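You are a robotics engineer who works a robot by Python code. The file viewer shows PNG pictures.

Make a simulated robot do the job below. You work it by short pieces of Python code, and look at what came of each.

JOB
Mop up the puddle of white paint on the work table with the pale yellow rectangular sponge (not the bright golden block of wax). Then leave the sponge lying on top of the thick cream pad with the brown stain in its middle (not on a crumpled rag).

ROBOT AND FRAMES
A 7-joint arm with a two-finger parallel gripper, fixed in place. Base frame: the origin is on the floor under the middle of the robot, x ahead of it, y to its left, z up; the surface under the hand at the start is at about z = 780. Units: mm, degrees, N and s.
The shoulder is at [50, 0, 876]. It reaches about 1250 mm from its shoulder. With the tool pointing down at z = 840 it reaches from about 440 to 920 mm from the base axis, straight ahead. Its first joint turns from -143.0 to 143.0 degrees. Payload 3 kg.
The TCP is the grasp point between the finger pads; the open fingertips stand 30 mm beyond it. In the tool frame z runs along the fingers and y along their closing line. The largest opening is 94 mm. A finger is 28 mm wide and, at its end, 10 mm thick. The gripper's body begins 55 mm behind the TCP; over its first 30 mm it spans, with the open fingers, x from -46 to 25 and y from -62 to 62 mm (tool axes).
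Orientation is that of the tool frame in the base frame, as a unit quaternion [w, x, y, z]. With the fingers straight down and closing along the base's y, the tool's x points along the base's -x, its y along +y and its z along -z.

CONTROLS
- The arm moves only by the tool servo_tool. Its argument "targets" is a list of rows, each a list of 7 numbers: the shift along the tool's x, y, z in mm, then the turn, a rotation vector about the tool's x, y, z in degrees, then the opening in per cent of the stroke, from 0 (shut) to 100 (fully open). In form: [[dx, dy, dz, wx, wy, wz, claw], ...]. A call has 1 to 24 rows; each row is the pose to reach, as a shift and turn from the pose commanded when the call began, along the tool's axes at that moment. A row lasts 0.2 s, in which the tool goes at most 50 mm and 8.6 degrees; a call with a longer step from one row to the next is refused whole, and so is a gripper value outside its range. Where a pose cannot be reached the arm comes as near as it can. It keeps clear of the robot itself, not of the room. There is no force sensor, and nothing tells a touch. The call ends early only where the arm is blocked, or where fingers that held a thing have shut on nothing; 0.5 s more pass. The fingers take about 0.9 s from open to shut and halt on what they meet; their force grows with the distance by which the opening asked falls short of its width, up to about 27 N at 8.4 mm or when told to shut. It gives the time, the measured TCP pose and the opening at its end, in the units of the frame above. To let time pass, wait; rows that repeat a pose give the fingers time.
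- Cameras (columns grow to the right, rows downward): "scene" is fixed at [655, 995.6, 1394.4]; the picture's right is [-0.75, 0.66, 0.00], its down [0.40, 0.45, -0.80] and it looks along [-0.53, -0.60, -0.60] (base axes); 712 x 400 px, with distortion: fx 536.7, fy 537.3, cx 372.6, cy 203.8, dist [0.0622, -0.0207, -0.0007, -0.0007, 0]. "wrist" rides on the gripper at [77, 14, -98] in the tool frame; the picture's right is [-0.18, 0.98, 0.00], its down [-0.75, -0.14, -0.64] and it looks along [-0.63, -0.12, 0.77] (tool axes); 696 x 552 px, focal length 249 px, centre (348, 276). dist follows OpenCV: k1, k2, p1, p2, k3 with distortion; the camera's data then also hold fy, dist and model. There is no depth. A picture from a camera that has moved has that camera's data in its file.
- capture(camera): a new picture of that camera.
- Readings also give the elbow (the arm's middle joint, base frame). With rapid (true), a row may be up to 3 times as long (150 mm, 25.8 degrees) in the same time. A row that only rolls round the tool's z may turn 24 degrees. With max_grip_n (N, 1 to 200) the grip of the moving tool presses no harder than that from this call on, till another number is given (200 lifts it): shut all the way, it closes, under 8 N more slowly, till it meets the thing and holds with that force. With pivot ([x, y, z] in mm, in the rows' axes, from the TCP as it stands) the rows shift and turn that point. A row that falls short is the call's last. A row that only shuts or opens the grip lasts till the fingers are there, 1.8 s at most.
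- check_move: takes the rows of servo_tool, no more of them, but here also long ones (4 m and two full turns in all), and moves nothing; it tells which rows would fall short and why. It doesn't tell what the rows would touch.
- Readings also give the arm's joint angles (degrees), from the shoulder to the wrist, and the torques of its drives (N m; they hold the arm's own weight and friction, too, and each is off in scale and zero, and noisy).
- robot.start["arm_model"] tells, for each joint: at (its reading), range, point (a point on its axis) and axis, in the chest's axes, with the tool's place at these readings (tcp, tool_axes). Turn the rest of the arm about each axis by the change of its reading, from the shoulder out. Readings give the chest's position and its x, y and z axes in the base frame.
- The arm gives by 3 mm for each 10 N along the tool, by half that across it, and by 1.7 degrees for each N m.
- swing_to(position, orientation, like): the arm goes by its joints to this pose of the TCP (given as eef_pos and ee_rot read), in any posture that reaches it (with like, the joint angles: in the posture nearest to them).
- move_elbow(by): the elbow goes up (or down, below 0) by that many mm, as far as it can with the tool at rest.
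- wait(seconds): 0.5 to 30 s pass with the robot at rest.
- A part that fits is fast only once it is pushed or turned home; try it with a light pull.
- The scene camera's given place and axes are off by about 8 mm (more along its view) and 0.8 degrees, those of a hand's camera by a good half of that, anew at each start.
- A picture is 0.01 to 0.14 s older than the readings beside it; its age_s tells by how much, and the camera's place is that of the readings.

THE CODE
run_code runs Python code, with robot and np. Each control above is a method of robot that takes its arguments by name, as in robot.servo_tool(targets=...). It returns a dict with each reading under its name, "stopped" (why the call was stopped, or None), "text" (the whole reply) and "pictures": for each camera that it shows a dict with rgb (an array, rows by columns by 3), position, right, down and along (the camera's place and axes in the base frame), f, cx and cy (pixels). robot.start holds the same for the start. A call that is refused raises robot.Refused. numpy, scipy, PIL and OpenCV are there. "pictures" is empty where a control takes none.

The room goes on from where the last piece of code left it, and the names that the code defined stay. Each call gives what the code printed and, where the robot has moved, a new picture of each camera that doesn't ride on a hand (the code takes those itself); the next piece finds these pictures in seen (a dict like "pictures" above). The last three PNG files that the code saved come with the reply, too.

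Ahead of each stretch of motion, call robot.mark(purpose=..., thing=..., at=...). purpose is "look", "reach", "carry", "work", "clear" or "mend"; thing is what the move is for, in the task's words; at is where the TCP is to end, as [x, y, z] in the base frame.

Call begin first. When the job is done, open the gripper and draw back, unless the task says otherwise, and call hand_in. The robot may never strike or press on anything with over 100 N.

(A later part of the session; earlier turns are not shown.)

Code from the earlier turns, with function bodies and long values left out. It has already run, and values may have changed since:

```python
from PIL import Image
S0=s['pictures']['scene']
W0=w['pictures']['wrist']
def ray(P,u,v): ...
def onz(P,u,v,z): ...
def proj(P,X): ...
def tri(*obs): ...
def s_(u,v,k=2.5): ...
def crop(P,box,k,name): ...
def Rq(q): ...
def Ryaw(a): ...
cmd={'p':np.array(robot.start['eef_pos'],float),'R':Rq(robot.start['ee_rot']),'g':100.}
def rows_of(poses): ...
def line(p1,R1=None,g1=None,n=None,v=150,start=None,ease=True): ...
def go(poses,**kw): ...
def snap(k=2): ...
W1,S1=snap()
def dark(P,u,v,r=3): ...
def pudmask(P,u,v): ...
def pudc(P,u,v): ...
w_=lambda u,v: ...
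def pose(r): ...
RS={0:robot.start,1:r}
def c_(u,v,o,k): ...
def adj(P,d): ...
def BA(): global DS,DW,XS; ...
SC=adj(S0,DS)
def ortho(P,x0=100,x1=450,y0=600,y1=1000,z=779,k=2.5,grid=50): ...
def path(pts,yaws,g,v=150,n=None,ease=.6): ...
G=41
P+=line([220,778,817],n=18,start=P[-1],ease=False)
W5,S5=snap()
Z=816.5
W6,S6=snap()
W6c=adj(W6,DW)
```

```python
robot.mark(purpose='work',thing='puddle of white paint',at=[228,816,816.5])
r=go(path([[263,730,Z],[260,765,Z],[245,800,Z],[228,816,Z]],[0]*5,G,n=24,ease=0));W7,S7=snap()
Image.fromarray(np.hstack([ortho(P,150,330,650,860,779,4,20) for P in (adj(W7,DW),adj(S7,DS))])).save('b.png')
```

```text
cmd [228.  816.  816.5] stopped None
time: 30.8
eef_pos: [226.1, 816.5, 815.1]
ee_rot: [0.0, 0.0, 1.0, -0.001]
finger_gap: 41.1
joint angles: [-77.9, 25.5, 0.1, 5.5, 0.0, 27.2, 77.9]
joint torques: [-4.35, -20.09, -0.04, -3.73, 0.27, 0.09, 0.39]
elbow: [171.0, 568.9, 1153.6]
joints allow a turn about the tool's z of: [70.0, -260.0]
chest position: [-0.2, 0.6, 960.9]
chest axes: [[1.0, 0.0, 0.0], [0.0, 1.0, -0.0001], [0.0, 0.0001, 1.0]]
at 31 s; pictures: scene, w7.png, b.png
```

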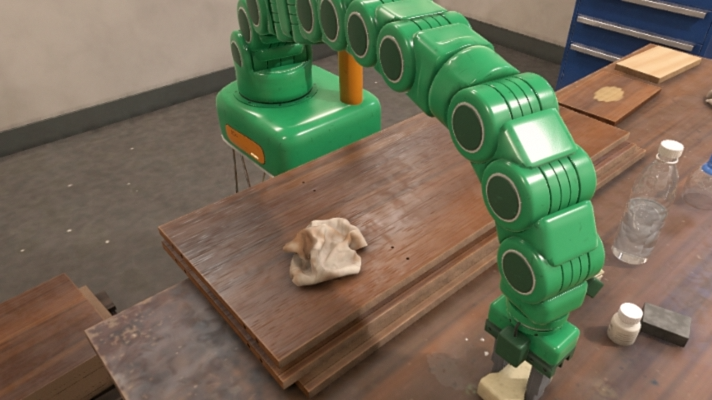

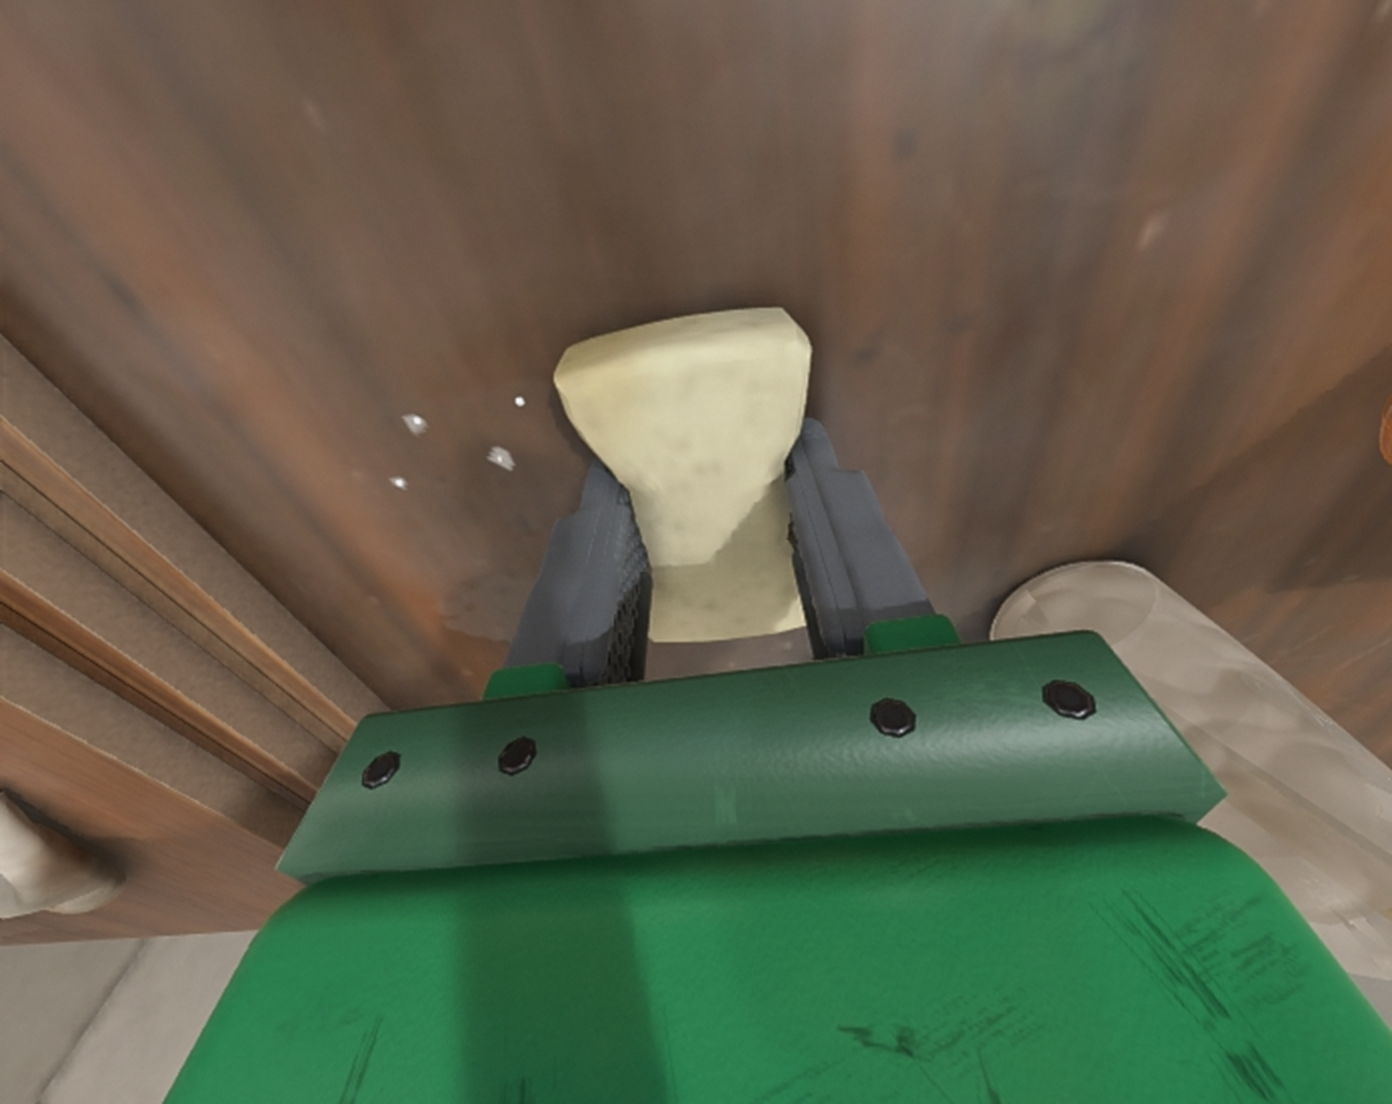

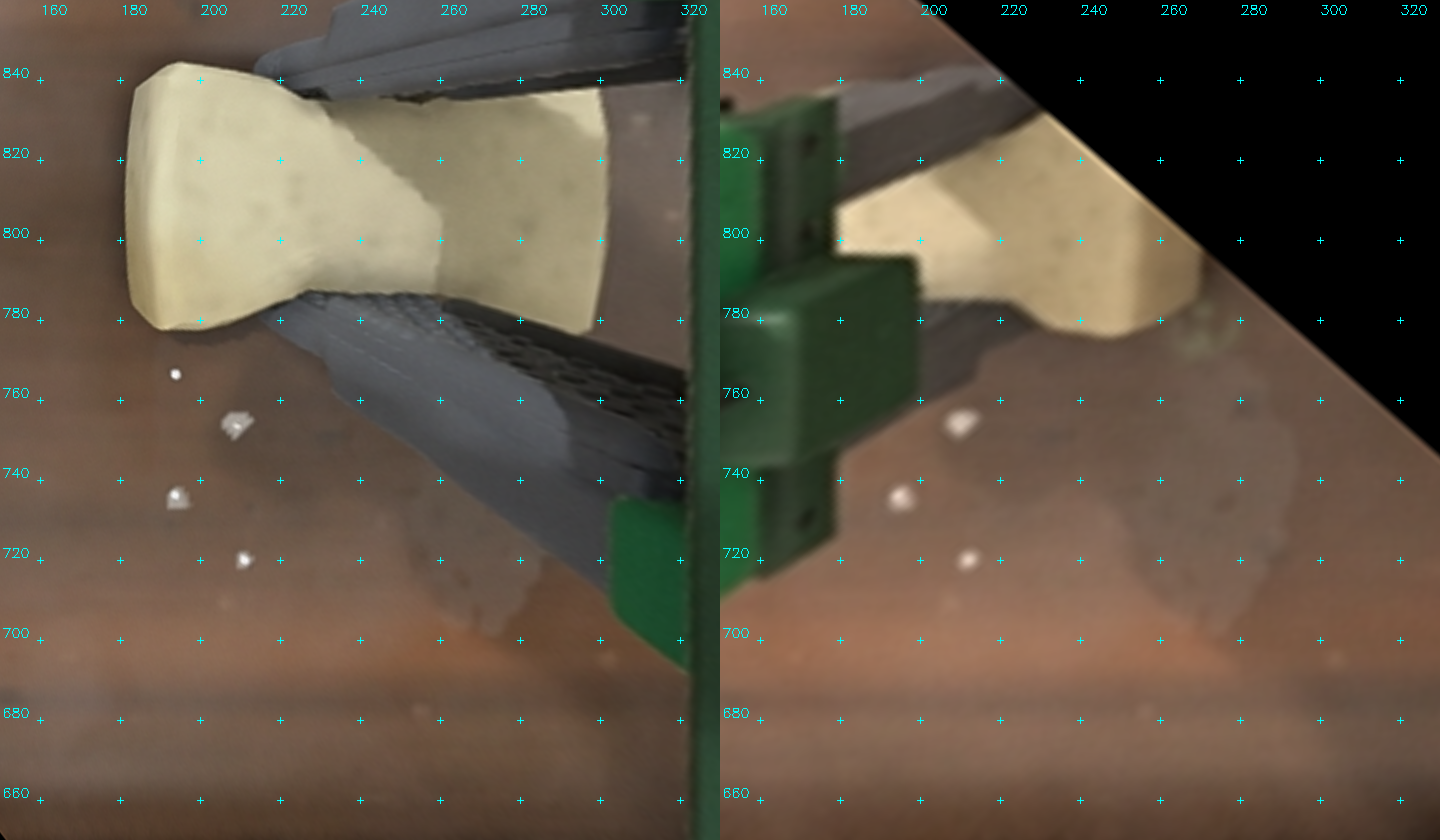

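```python
robot.mark(purpose='work',thing='puddle of white paint',at=[210,714,816.5])
r=go(path([[216,800,Z],[210,770,Z],[210,740,Z],[210,714,Z]],[0]*5,G,n=24,ease=0));W8,S8=snap()
Image.fromarray(np.hstack([ortho(P,150,330,650,860,779,4,20) for P in (adj(W8,DW),adj(S8,DS))])).save('b.png')
```

```text
cmd [210.  714.  816.5] stopped None
time: 36.0
eef_pos: [209.1, 713.4, 817.2]
ee_rot: [-0.001, 0.0, 1.0, 0.003]
finger_gap: 41.1
joint angles: [-76.8, 19.3, -0.5, 16.1, 0.8, 19.2, 77.3]
joint torques: [-3.41, -18.13, 0.63, -1.57, -0.23, 0.68, 0.41]
elbow: [165.0, 511.8, 1232.8]
joints allow a turn about the tool's z of: [90.0, -250.0]
chest position: [-0.2, 0.6, 960.9]
chest axes: [[1.0, 0.0, 0.0], [0.0, 1.0, -0.0001], [0.0, 0.0001, 1.0]]
at 36 s; pictures: scene, w8.png, b.png
```

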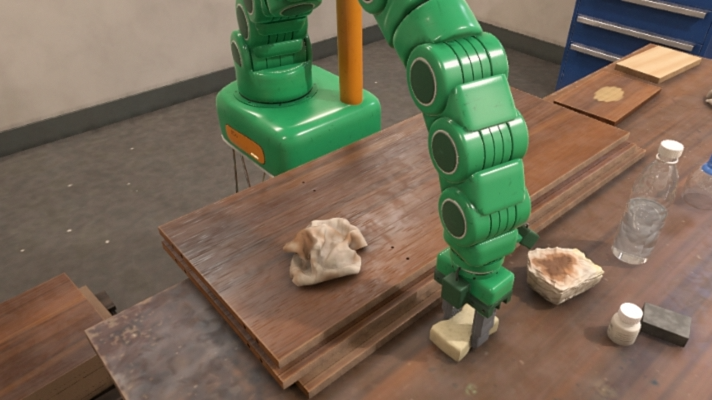

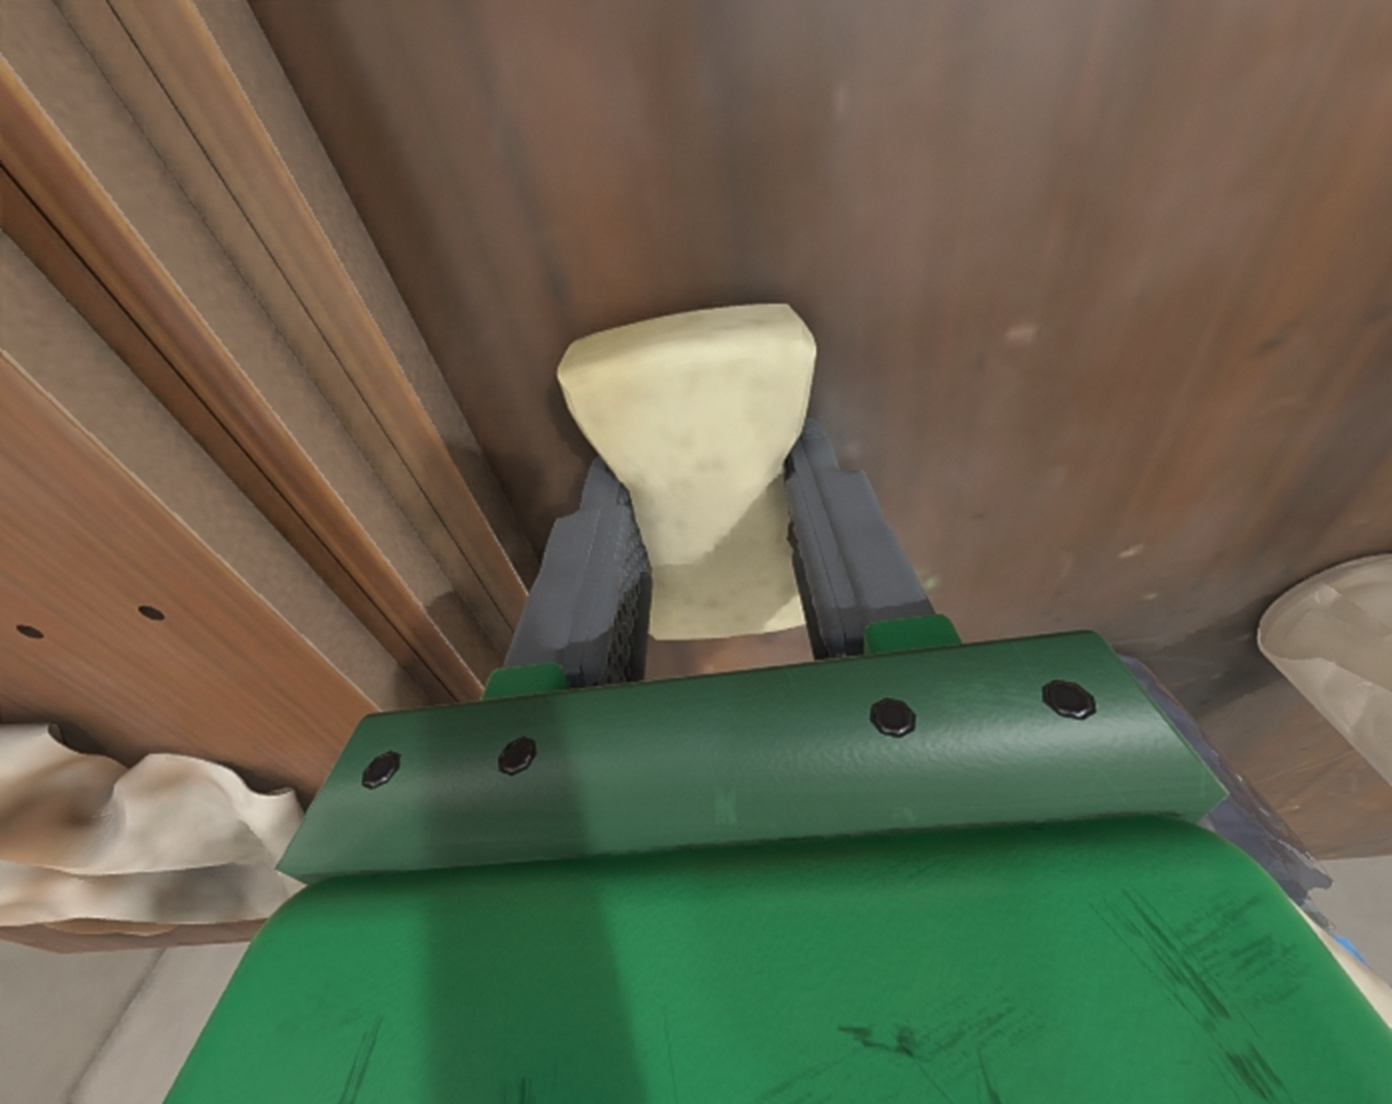

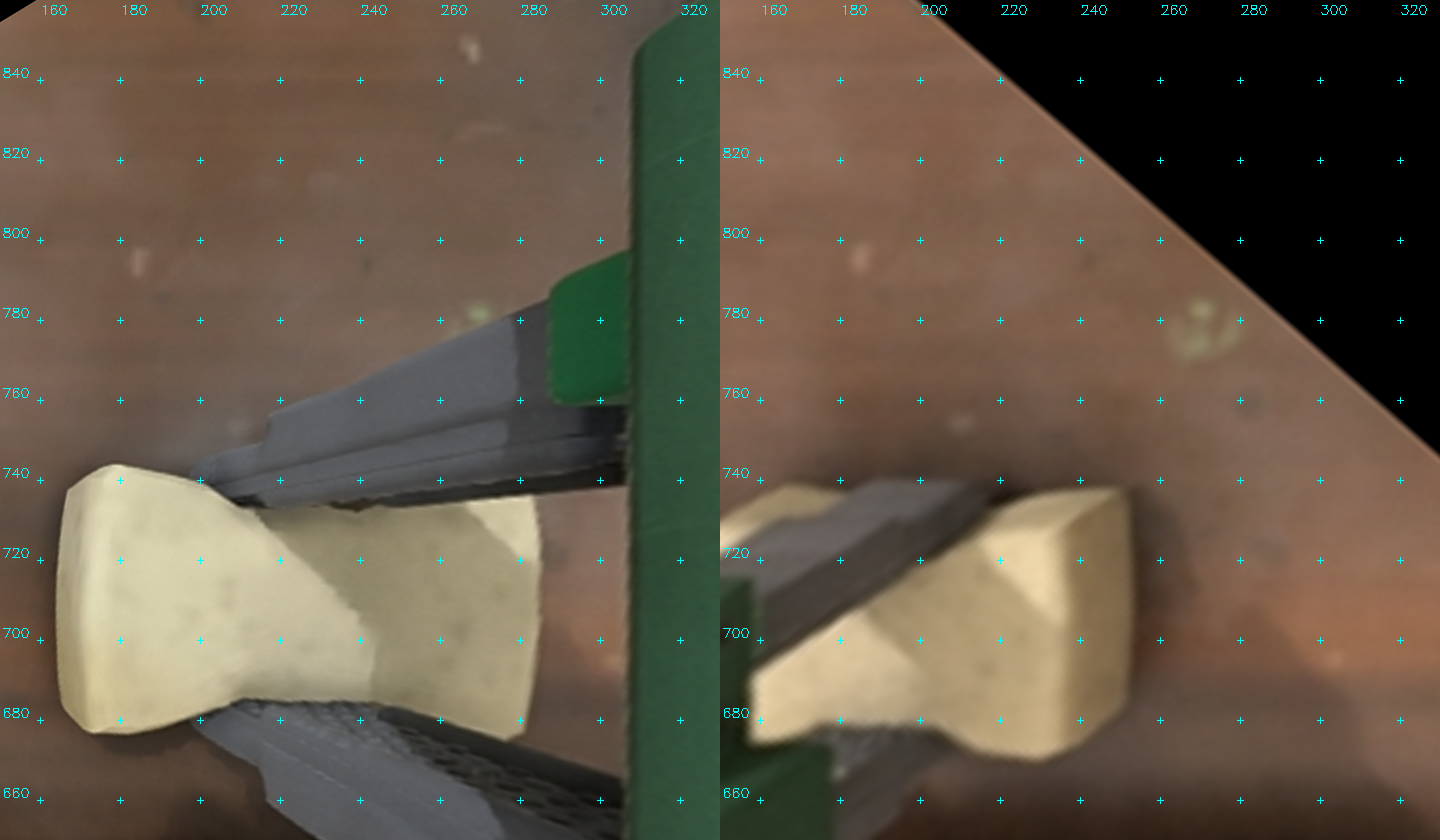

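```python
print('cam box',tri((adj(S1,DS),517,93),(adj(W1,DW),348,276)), pose(RS[1])[1].inv().apply(tri((adj(S1,DS),517,93),(adj(W1,DW),348,276))[0]-pose(RS[1])[0]))
print('bottle rim',onz(adj(W0,DW),*w_(778,35),779))
robot.mark(purpose='carry',thing='pale yellow sponge',at=[25,744,865])
P=path([[207,715,850],[170,722,890],[90,735,898],[40,742,894],[25,744,884]],[0]*6,G,v=110)
print(len(P),robot.check_move(targets=rows_of(P))['text'])
r=go(P);W9,S9=snap()
crop(S9,(410,200,690,400),5,'a.png')
```

```text
cam box (array([ 114.1,  669.7, 1115. ]), [1.6, 1.6]) [  90.17374056   11.04391471 -108.28983545]
bottle rim [-101.94139733  784.07286926  779.        ]
11 every row is in reach
cmd [ 25. 744. 884.] stopped None
time: 38.7
eef_pos: [23.8, 743.1, 883.9]
ee_rot: [0.0, 0.001, 1.0, 0.001]
finger_gap: 41.1
joint angles: [-83.2, 18.3, -6.9, 14.1, 8.6, 22.7, 91.5]
joint torques: [-3.46, -23.25, 2.05, -5.92, -0.12, -0.01, 0.36]
elbow: [27.7, 512.1, 1269.5]
joints allow a turn about the tool's z of: [80.0, -220.0]
chest position: [-0.2, 0.6, 960.9]
chest axes: [[1.0, 0.0, 0.0], [0.0, 1.0, -0.0001], [0.0, 0.0001, 1.0]]
at 39 s; pictures: scene, w9.png, a.png
```

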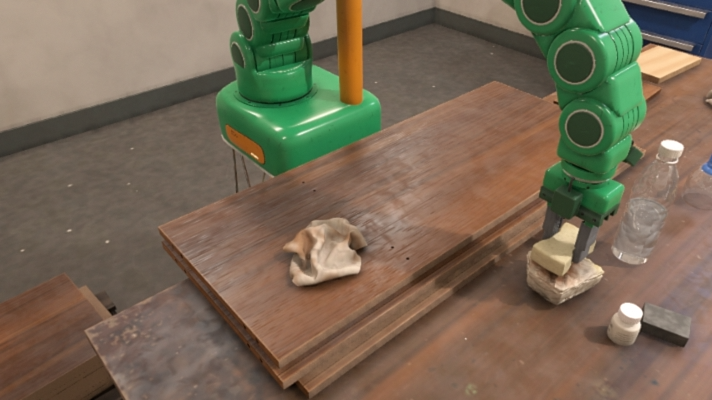

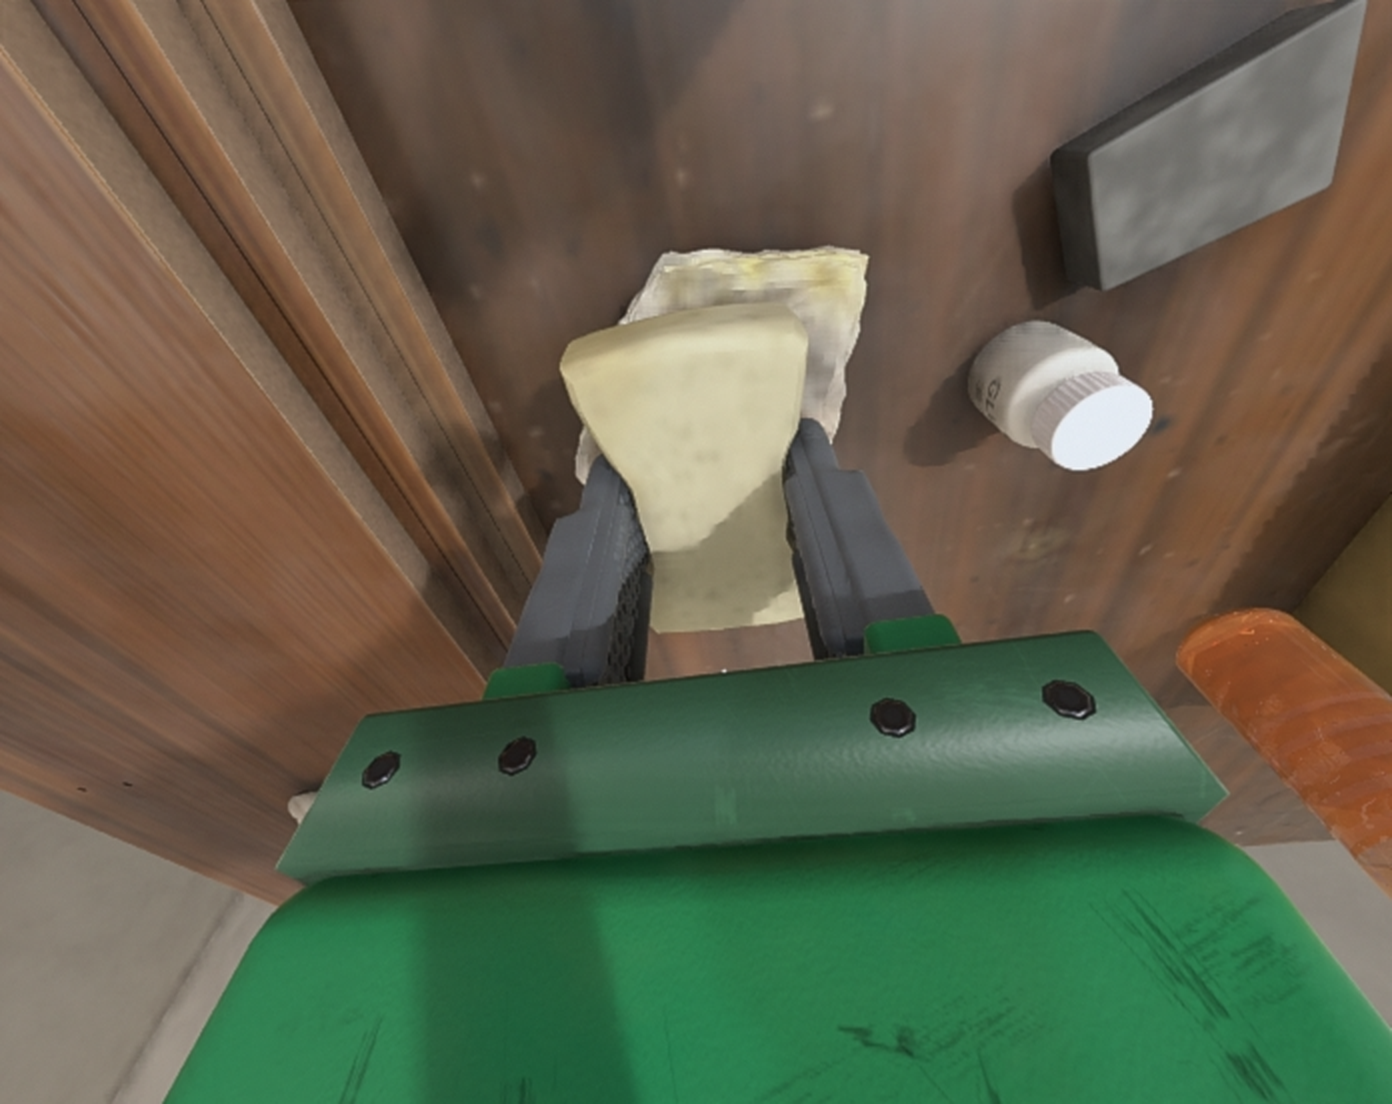

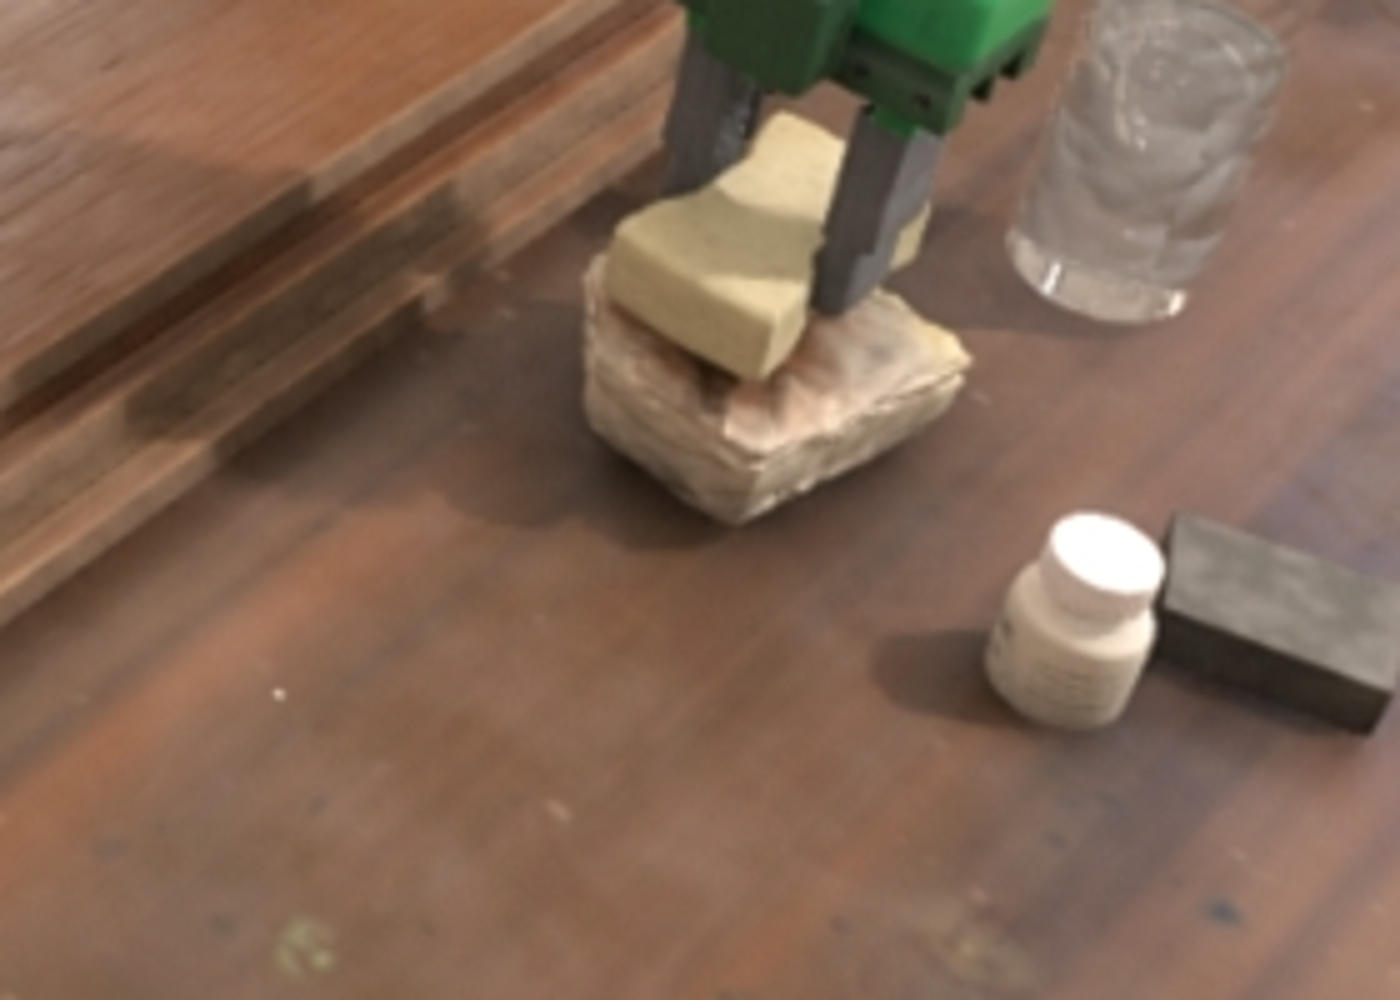

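```python
W9c=adj(W9,DW);W0c=adj(W0,DW)
print(tri((W9c,*w_(868,254)),(W0c,*w_(817,240)),(SC,*s_(1508,678))))
o=(410,230);oc=(300,100)
for a,b in [((1000,112),(272,103)),((715,128),(127,425)),((910,365),(493,518)),((712,225),(265,555)),((945,175),(318,255)),((740,185),(225,490))]:
    print(tri((SC,*c_(*a,o,6)),(W0c,*c_(*b,oc,5))))
print(onz(SC,*c_(279,694,(410,200),5),779))
print(S9['rgb'][335:342,462:470].min(2), pudmask(S0,465,358).sum())
Image.fromarray(np.hstack([ortho(P,130,330,650,860,779,4,0) for P in (SC,adj(S9,DS))])).save('b.png')
```

```text
(array([-19.4, 792.4, 818.7]), [0.7, 0.4, 1.1])
(array([-30.7, 737.3, 822.6]), [0.7, 0.7])
(array([ 29.4, 690.4, 820.6]), [0.0, 0.0])
(array([ 69.3, 775.4, 823. ]), [1.0, 1.0])
(array([ 67.1, 716.5, 826. ]), [1.5, 1.5])
(array([4.000e-01, 7.416e+02, 8.211e+02]), [0.2, 0.2])
(array([ 48.2, 710.8, 825.2]), [0.3, 0.3])
[212.12946685 718.85313813 779.        ]
[[ 91  90  88  86  85  84  83  82]
 [ 88  88  86  86  82  83  83  81]
 [ 87  86  88 101  93  83  83  81]
 [ 87  87 108 162 135  91  81  80]
 [ 87  86  96 132 124  89  80  81]
 [ 87  85  86  90  90  83  81  80]
 [ 87  87  86  84  82  83  83  81]] 2280
at 39 s; pictures: b.png
```

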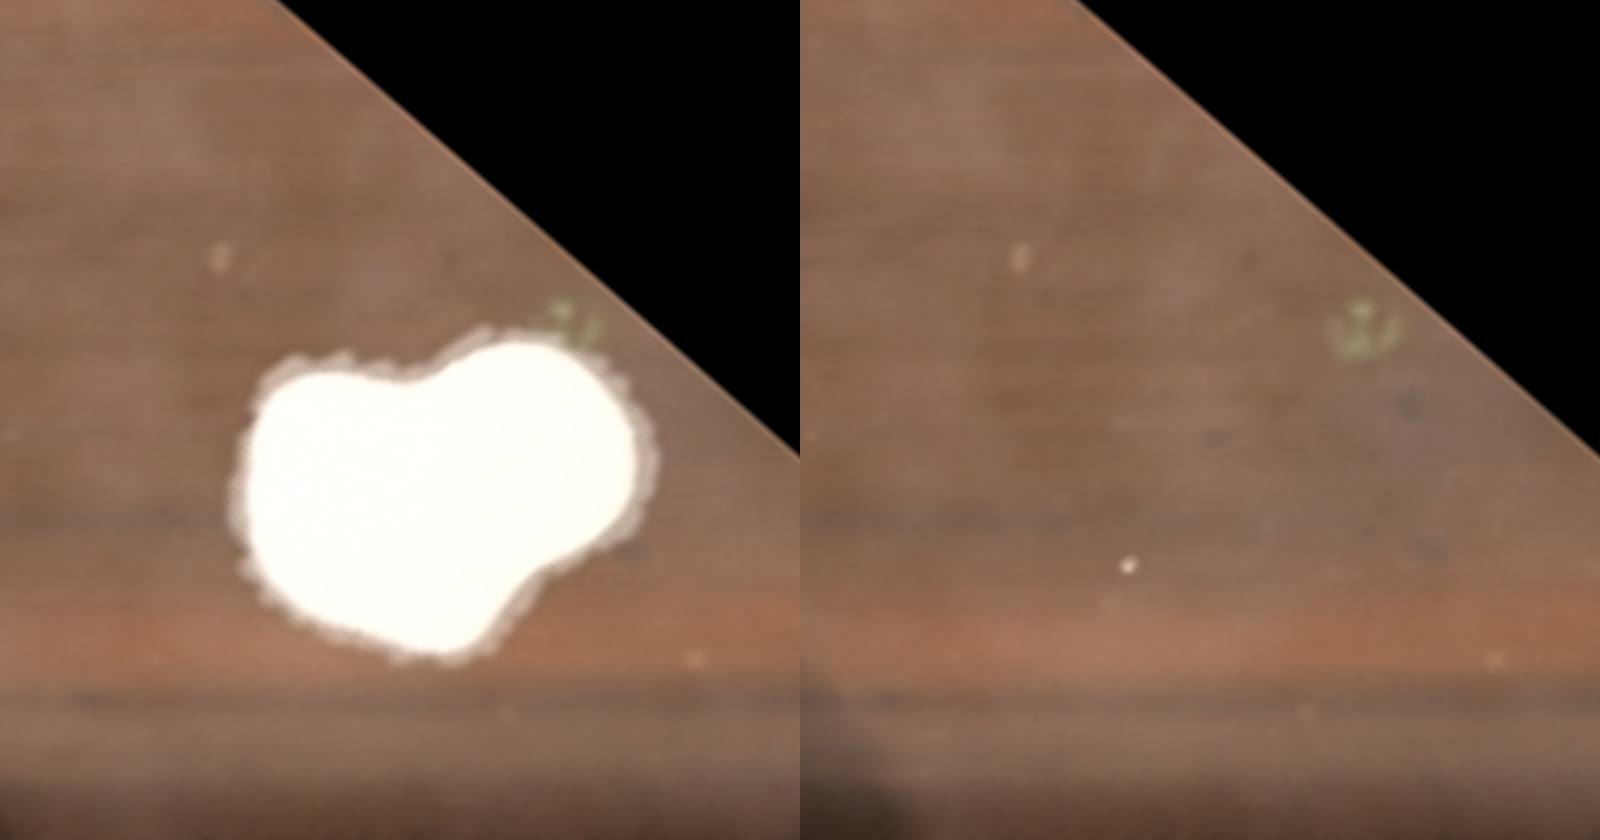

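```python
robot.mark(purpose='carry',thing='pale yellow sponge',at=[25,745,864])
r=go(line([25,745,864],n=4));W10,S10=snap()
crop(S10,(490,190,650,320),7,'a.png')
```

```text
cmd [ 25. 745. 864.] stopped None
time: 40.0
eef_pos: [25.6, 745.3, 863.9]
ee_rot: [0.0, 0.001, 1.0, 0.001]
finger_gap: 41.1
joint angles: [-82.9, 18.8, -7.2, 14.2, 8.7, 22.0, 91.5]
joint torques: [-3.48, -21.7, 1.79, -3.76, -0.25, 0.08, 0.4]
elbow: [31.1, 519.2, 1258.7]
joints allow a turn about the tool's z of: [80.0, -240.0]
chest position: [-0.2, 0.6, 960.9]
chest axes: [[1.0, 0.0, 0.0], [0.0, 1.0, -0.0001], [0.0, 0.0001, 1.0]]
at 40 s; pictures: scene, w10.png, a.png
```

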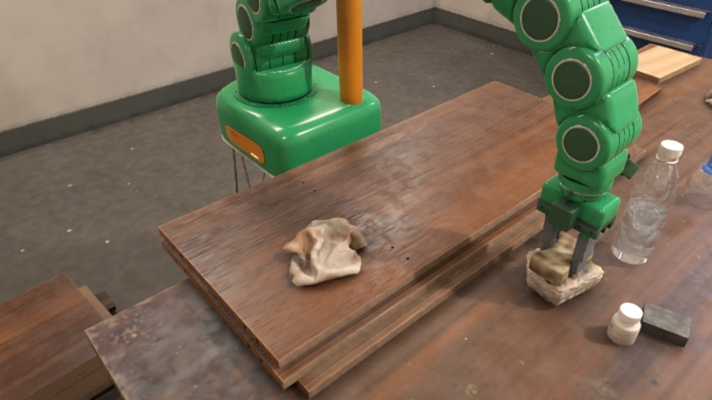

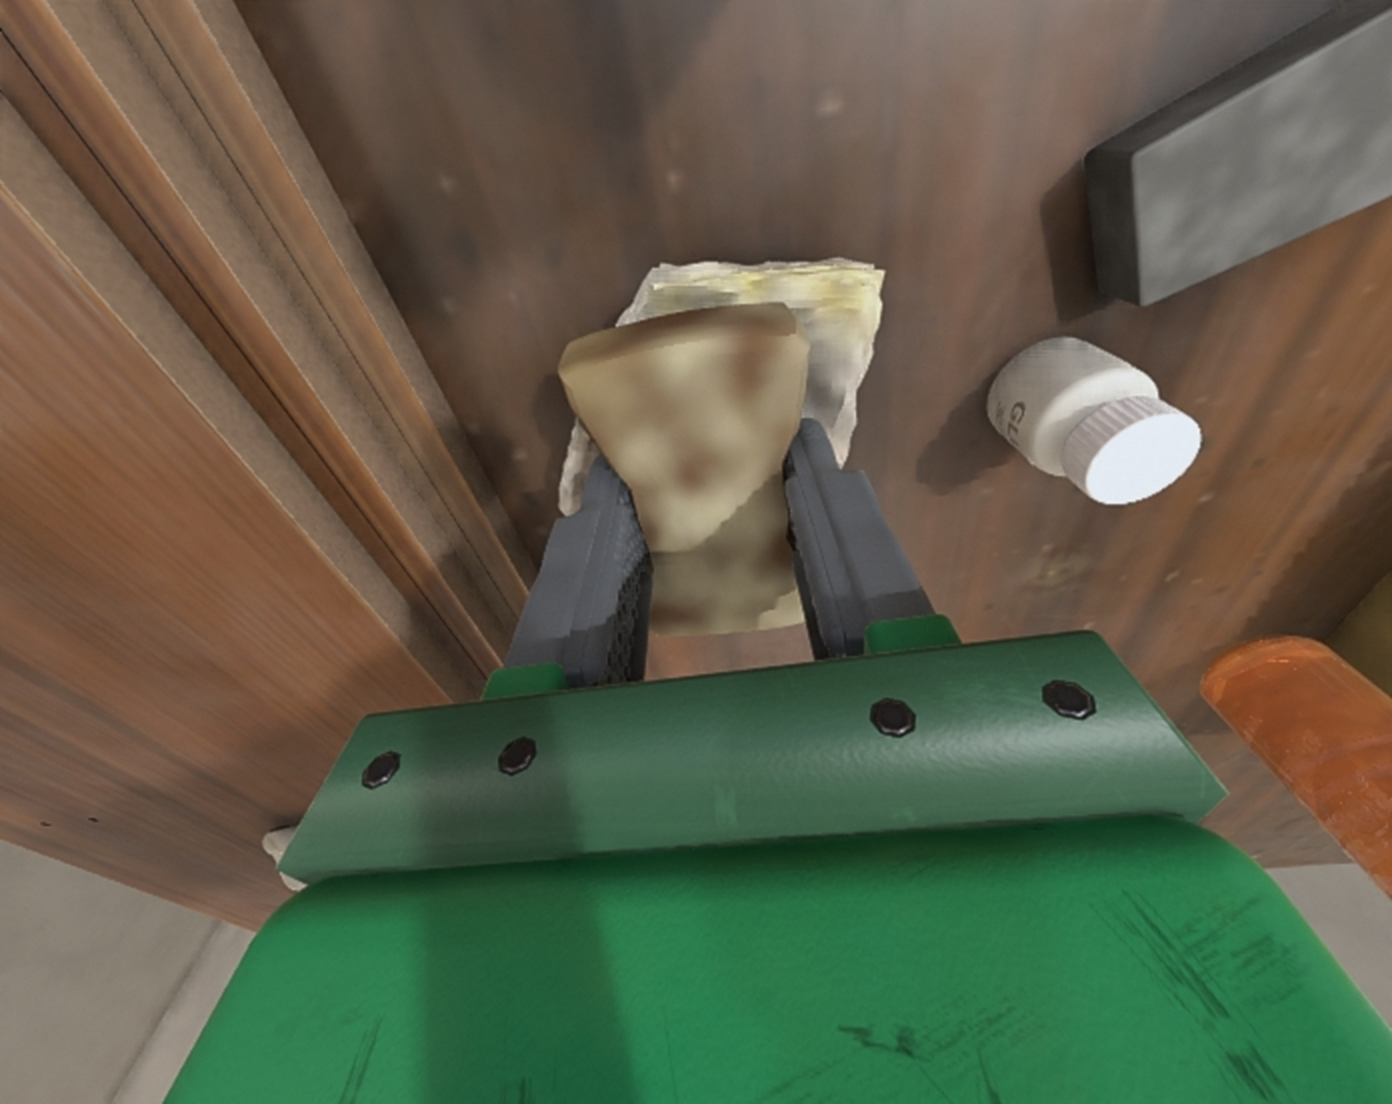

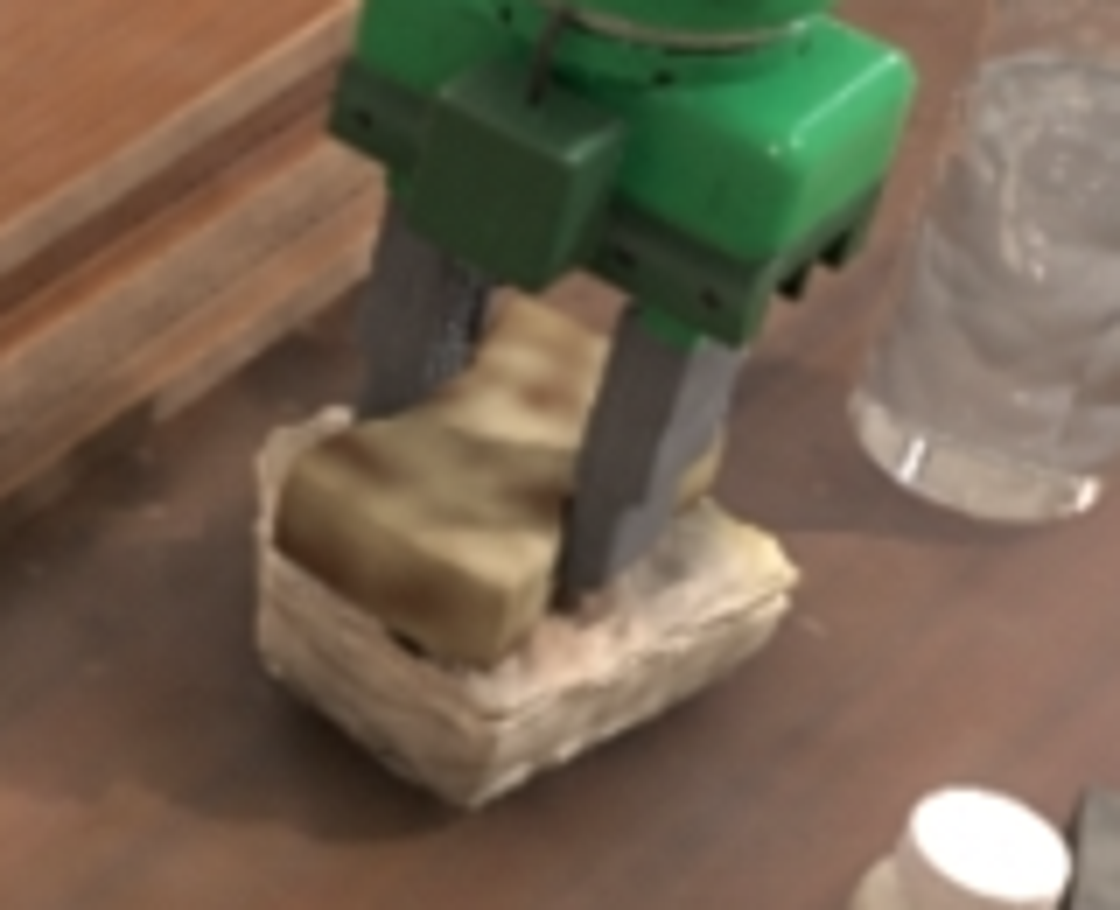

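```python
robot.mark(purpose='clear',thing='pale yellow sponge',at=[40,735,990])
P=[(cmd['p'],cmd['R'],g) for g in (52,64,78,90)]
P+=path([[26,745,905],[40,735,990]],[0]*3,100,v=100)
r=go(P);W11,S11=snap()
crop(S11,(410,200,690,400),5,'a.png')
d=np.abs(S11['rgb'].astype(int)-S0['rgb']).max(2);Image.fromarray(np.clip(d*4,0,255).astype(np.uint8)).resize((1424,800)).save('b.png')
```

```text
cmd [ 40. 735. 990.] stopped None
time: 43.0
eef_pos: [39.6, 734.9, 990.0]
ee_rot: [-0.001, 0.002, 1.0, 0.001]
finger_gap: 94.0
joint angles: [-81.2, 16.2, -7.0, 12.5, 9.5, 26.7, 90.4]
joint torques: [-3.48, -23.14, 1.98, -5.36, -0.22, -0.06, 0.39]
elbow: [42.1, 481.8, 1331.1]
joints allow a turn about the tool's z of: [80.0, -260.0]
chest position: [-0.2, 0.6, 960.9]
chest axes: [[1.0, 0.0, 0.0], [0.0, 1.0, -0.0001], [0.0, 0.0001, 1.0]]
at 43 s; pictures: scene, w11.png, a.png, b.png
```

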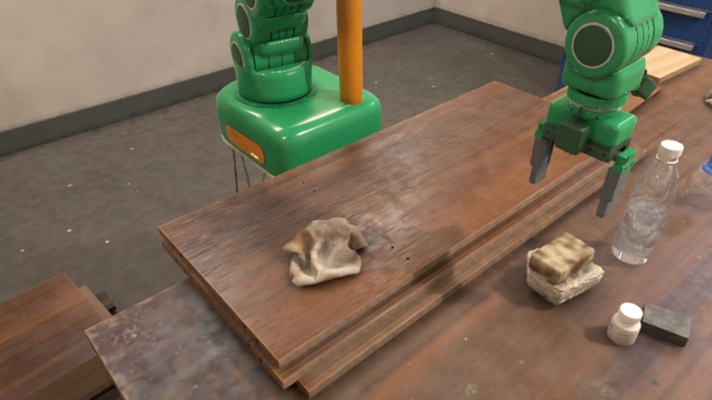

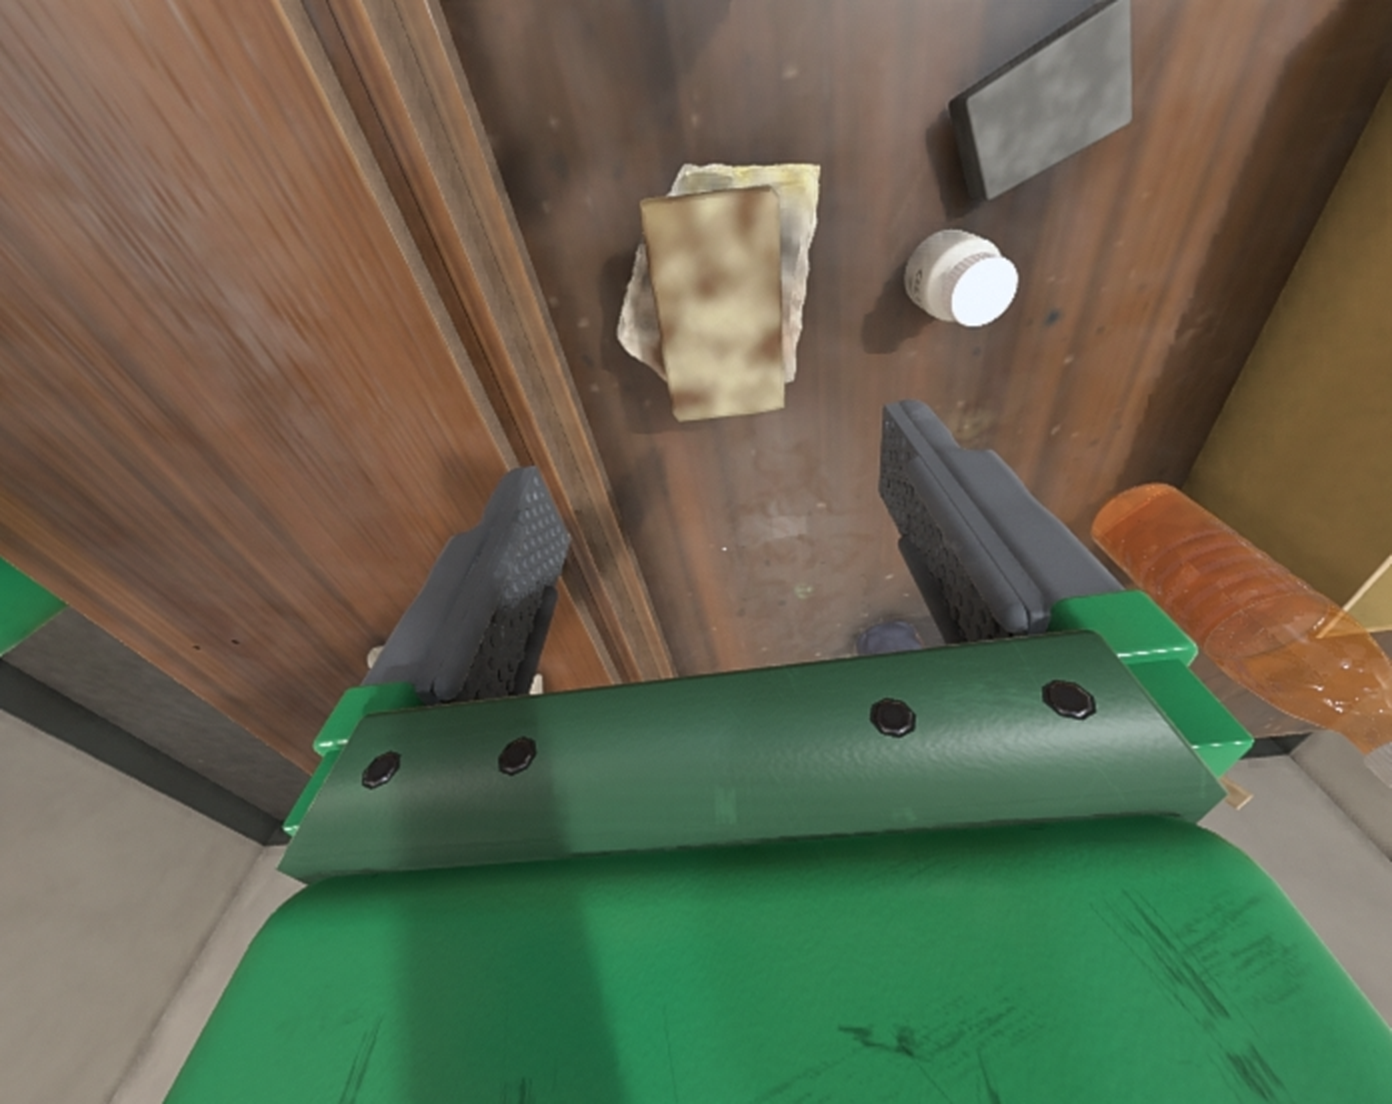

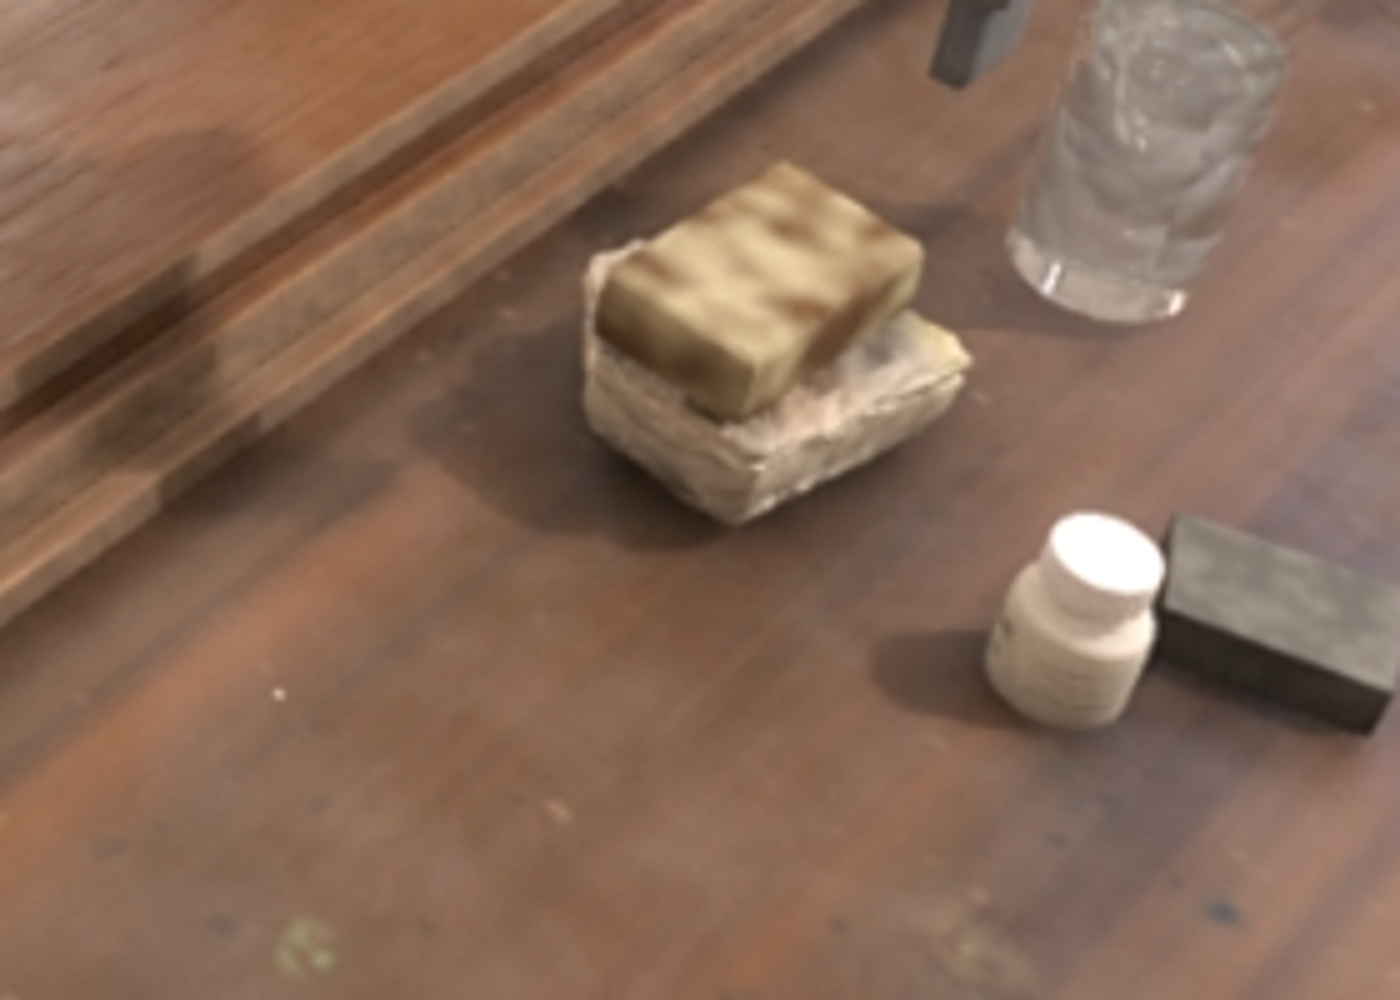

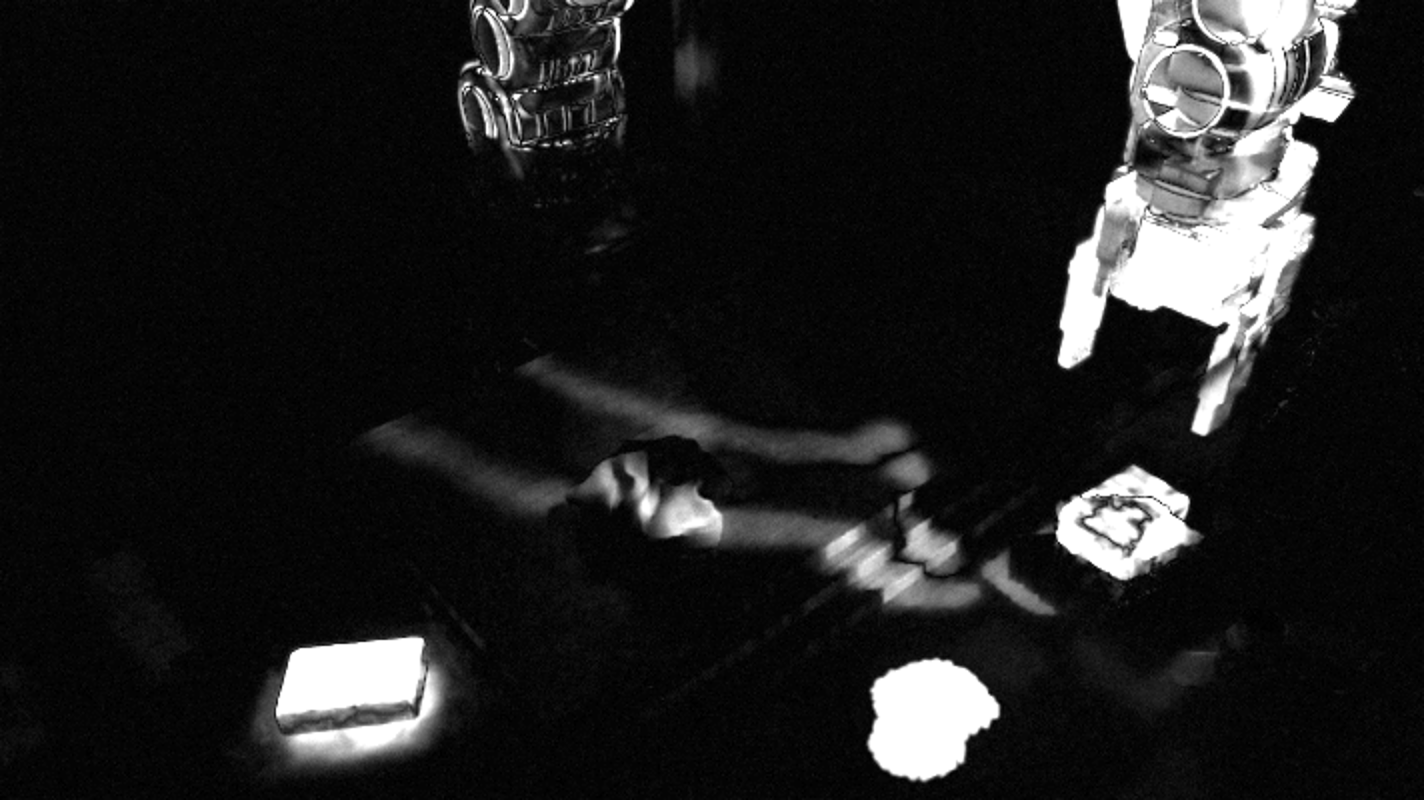

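Request:
hand_in()

```text
Handed in.
```

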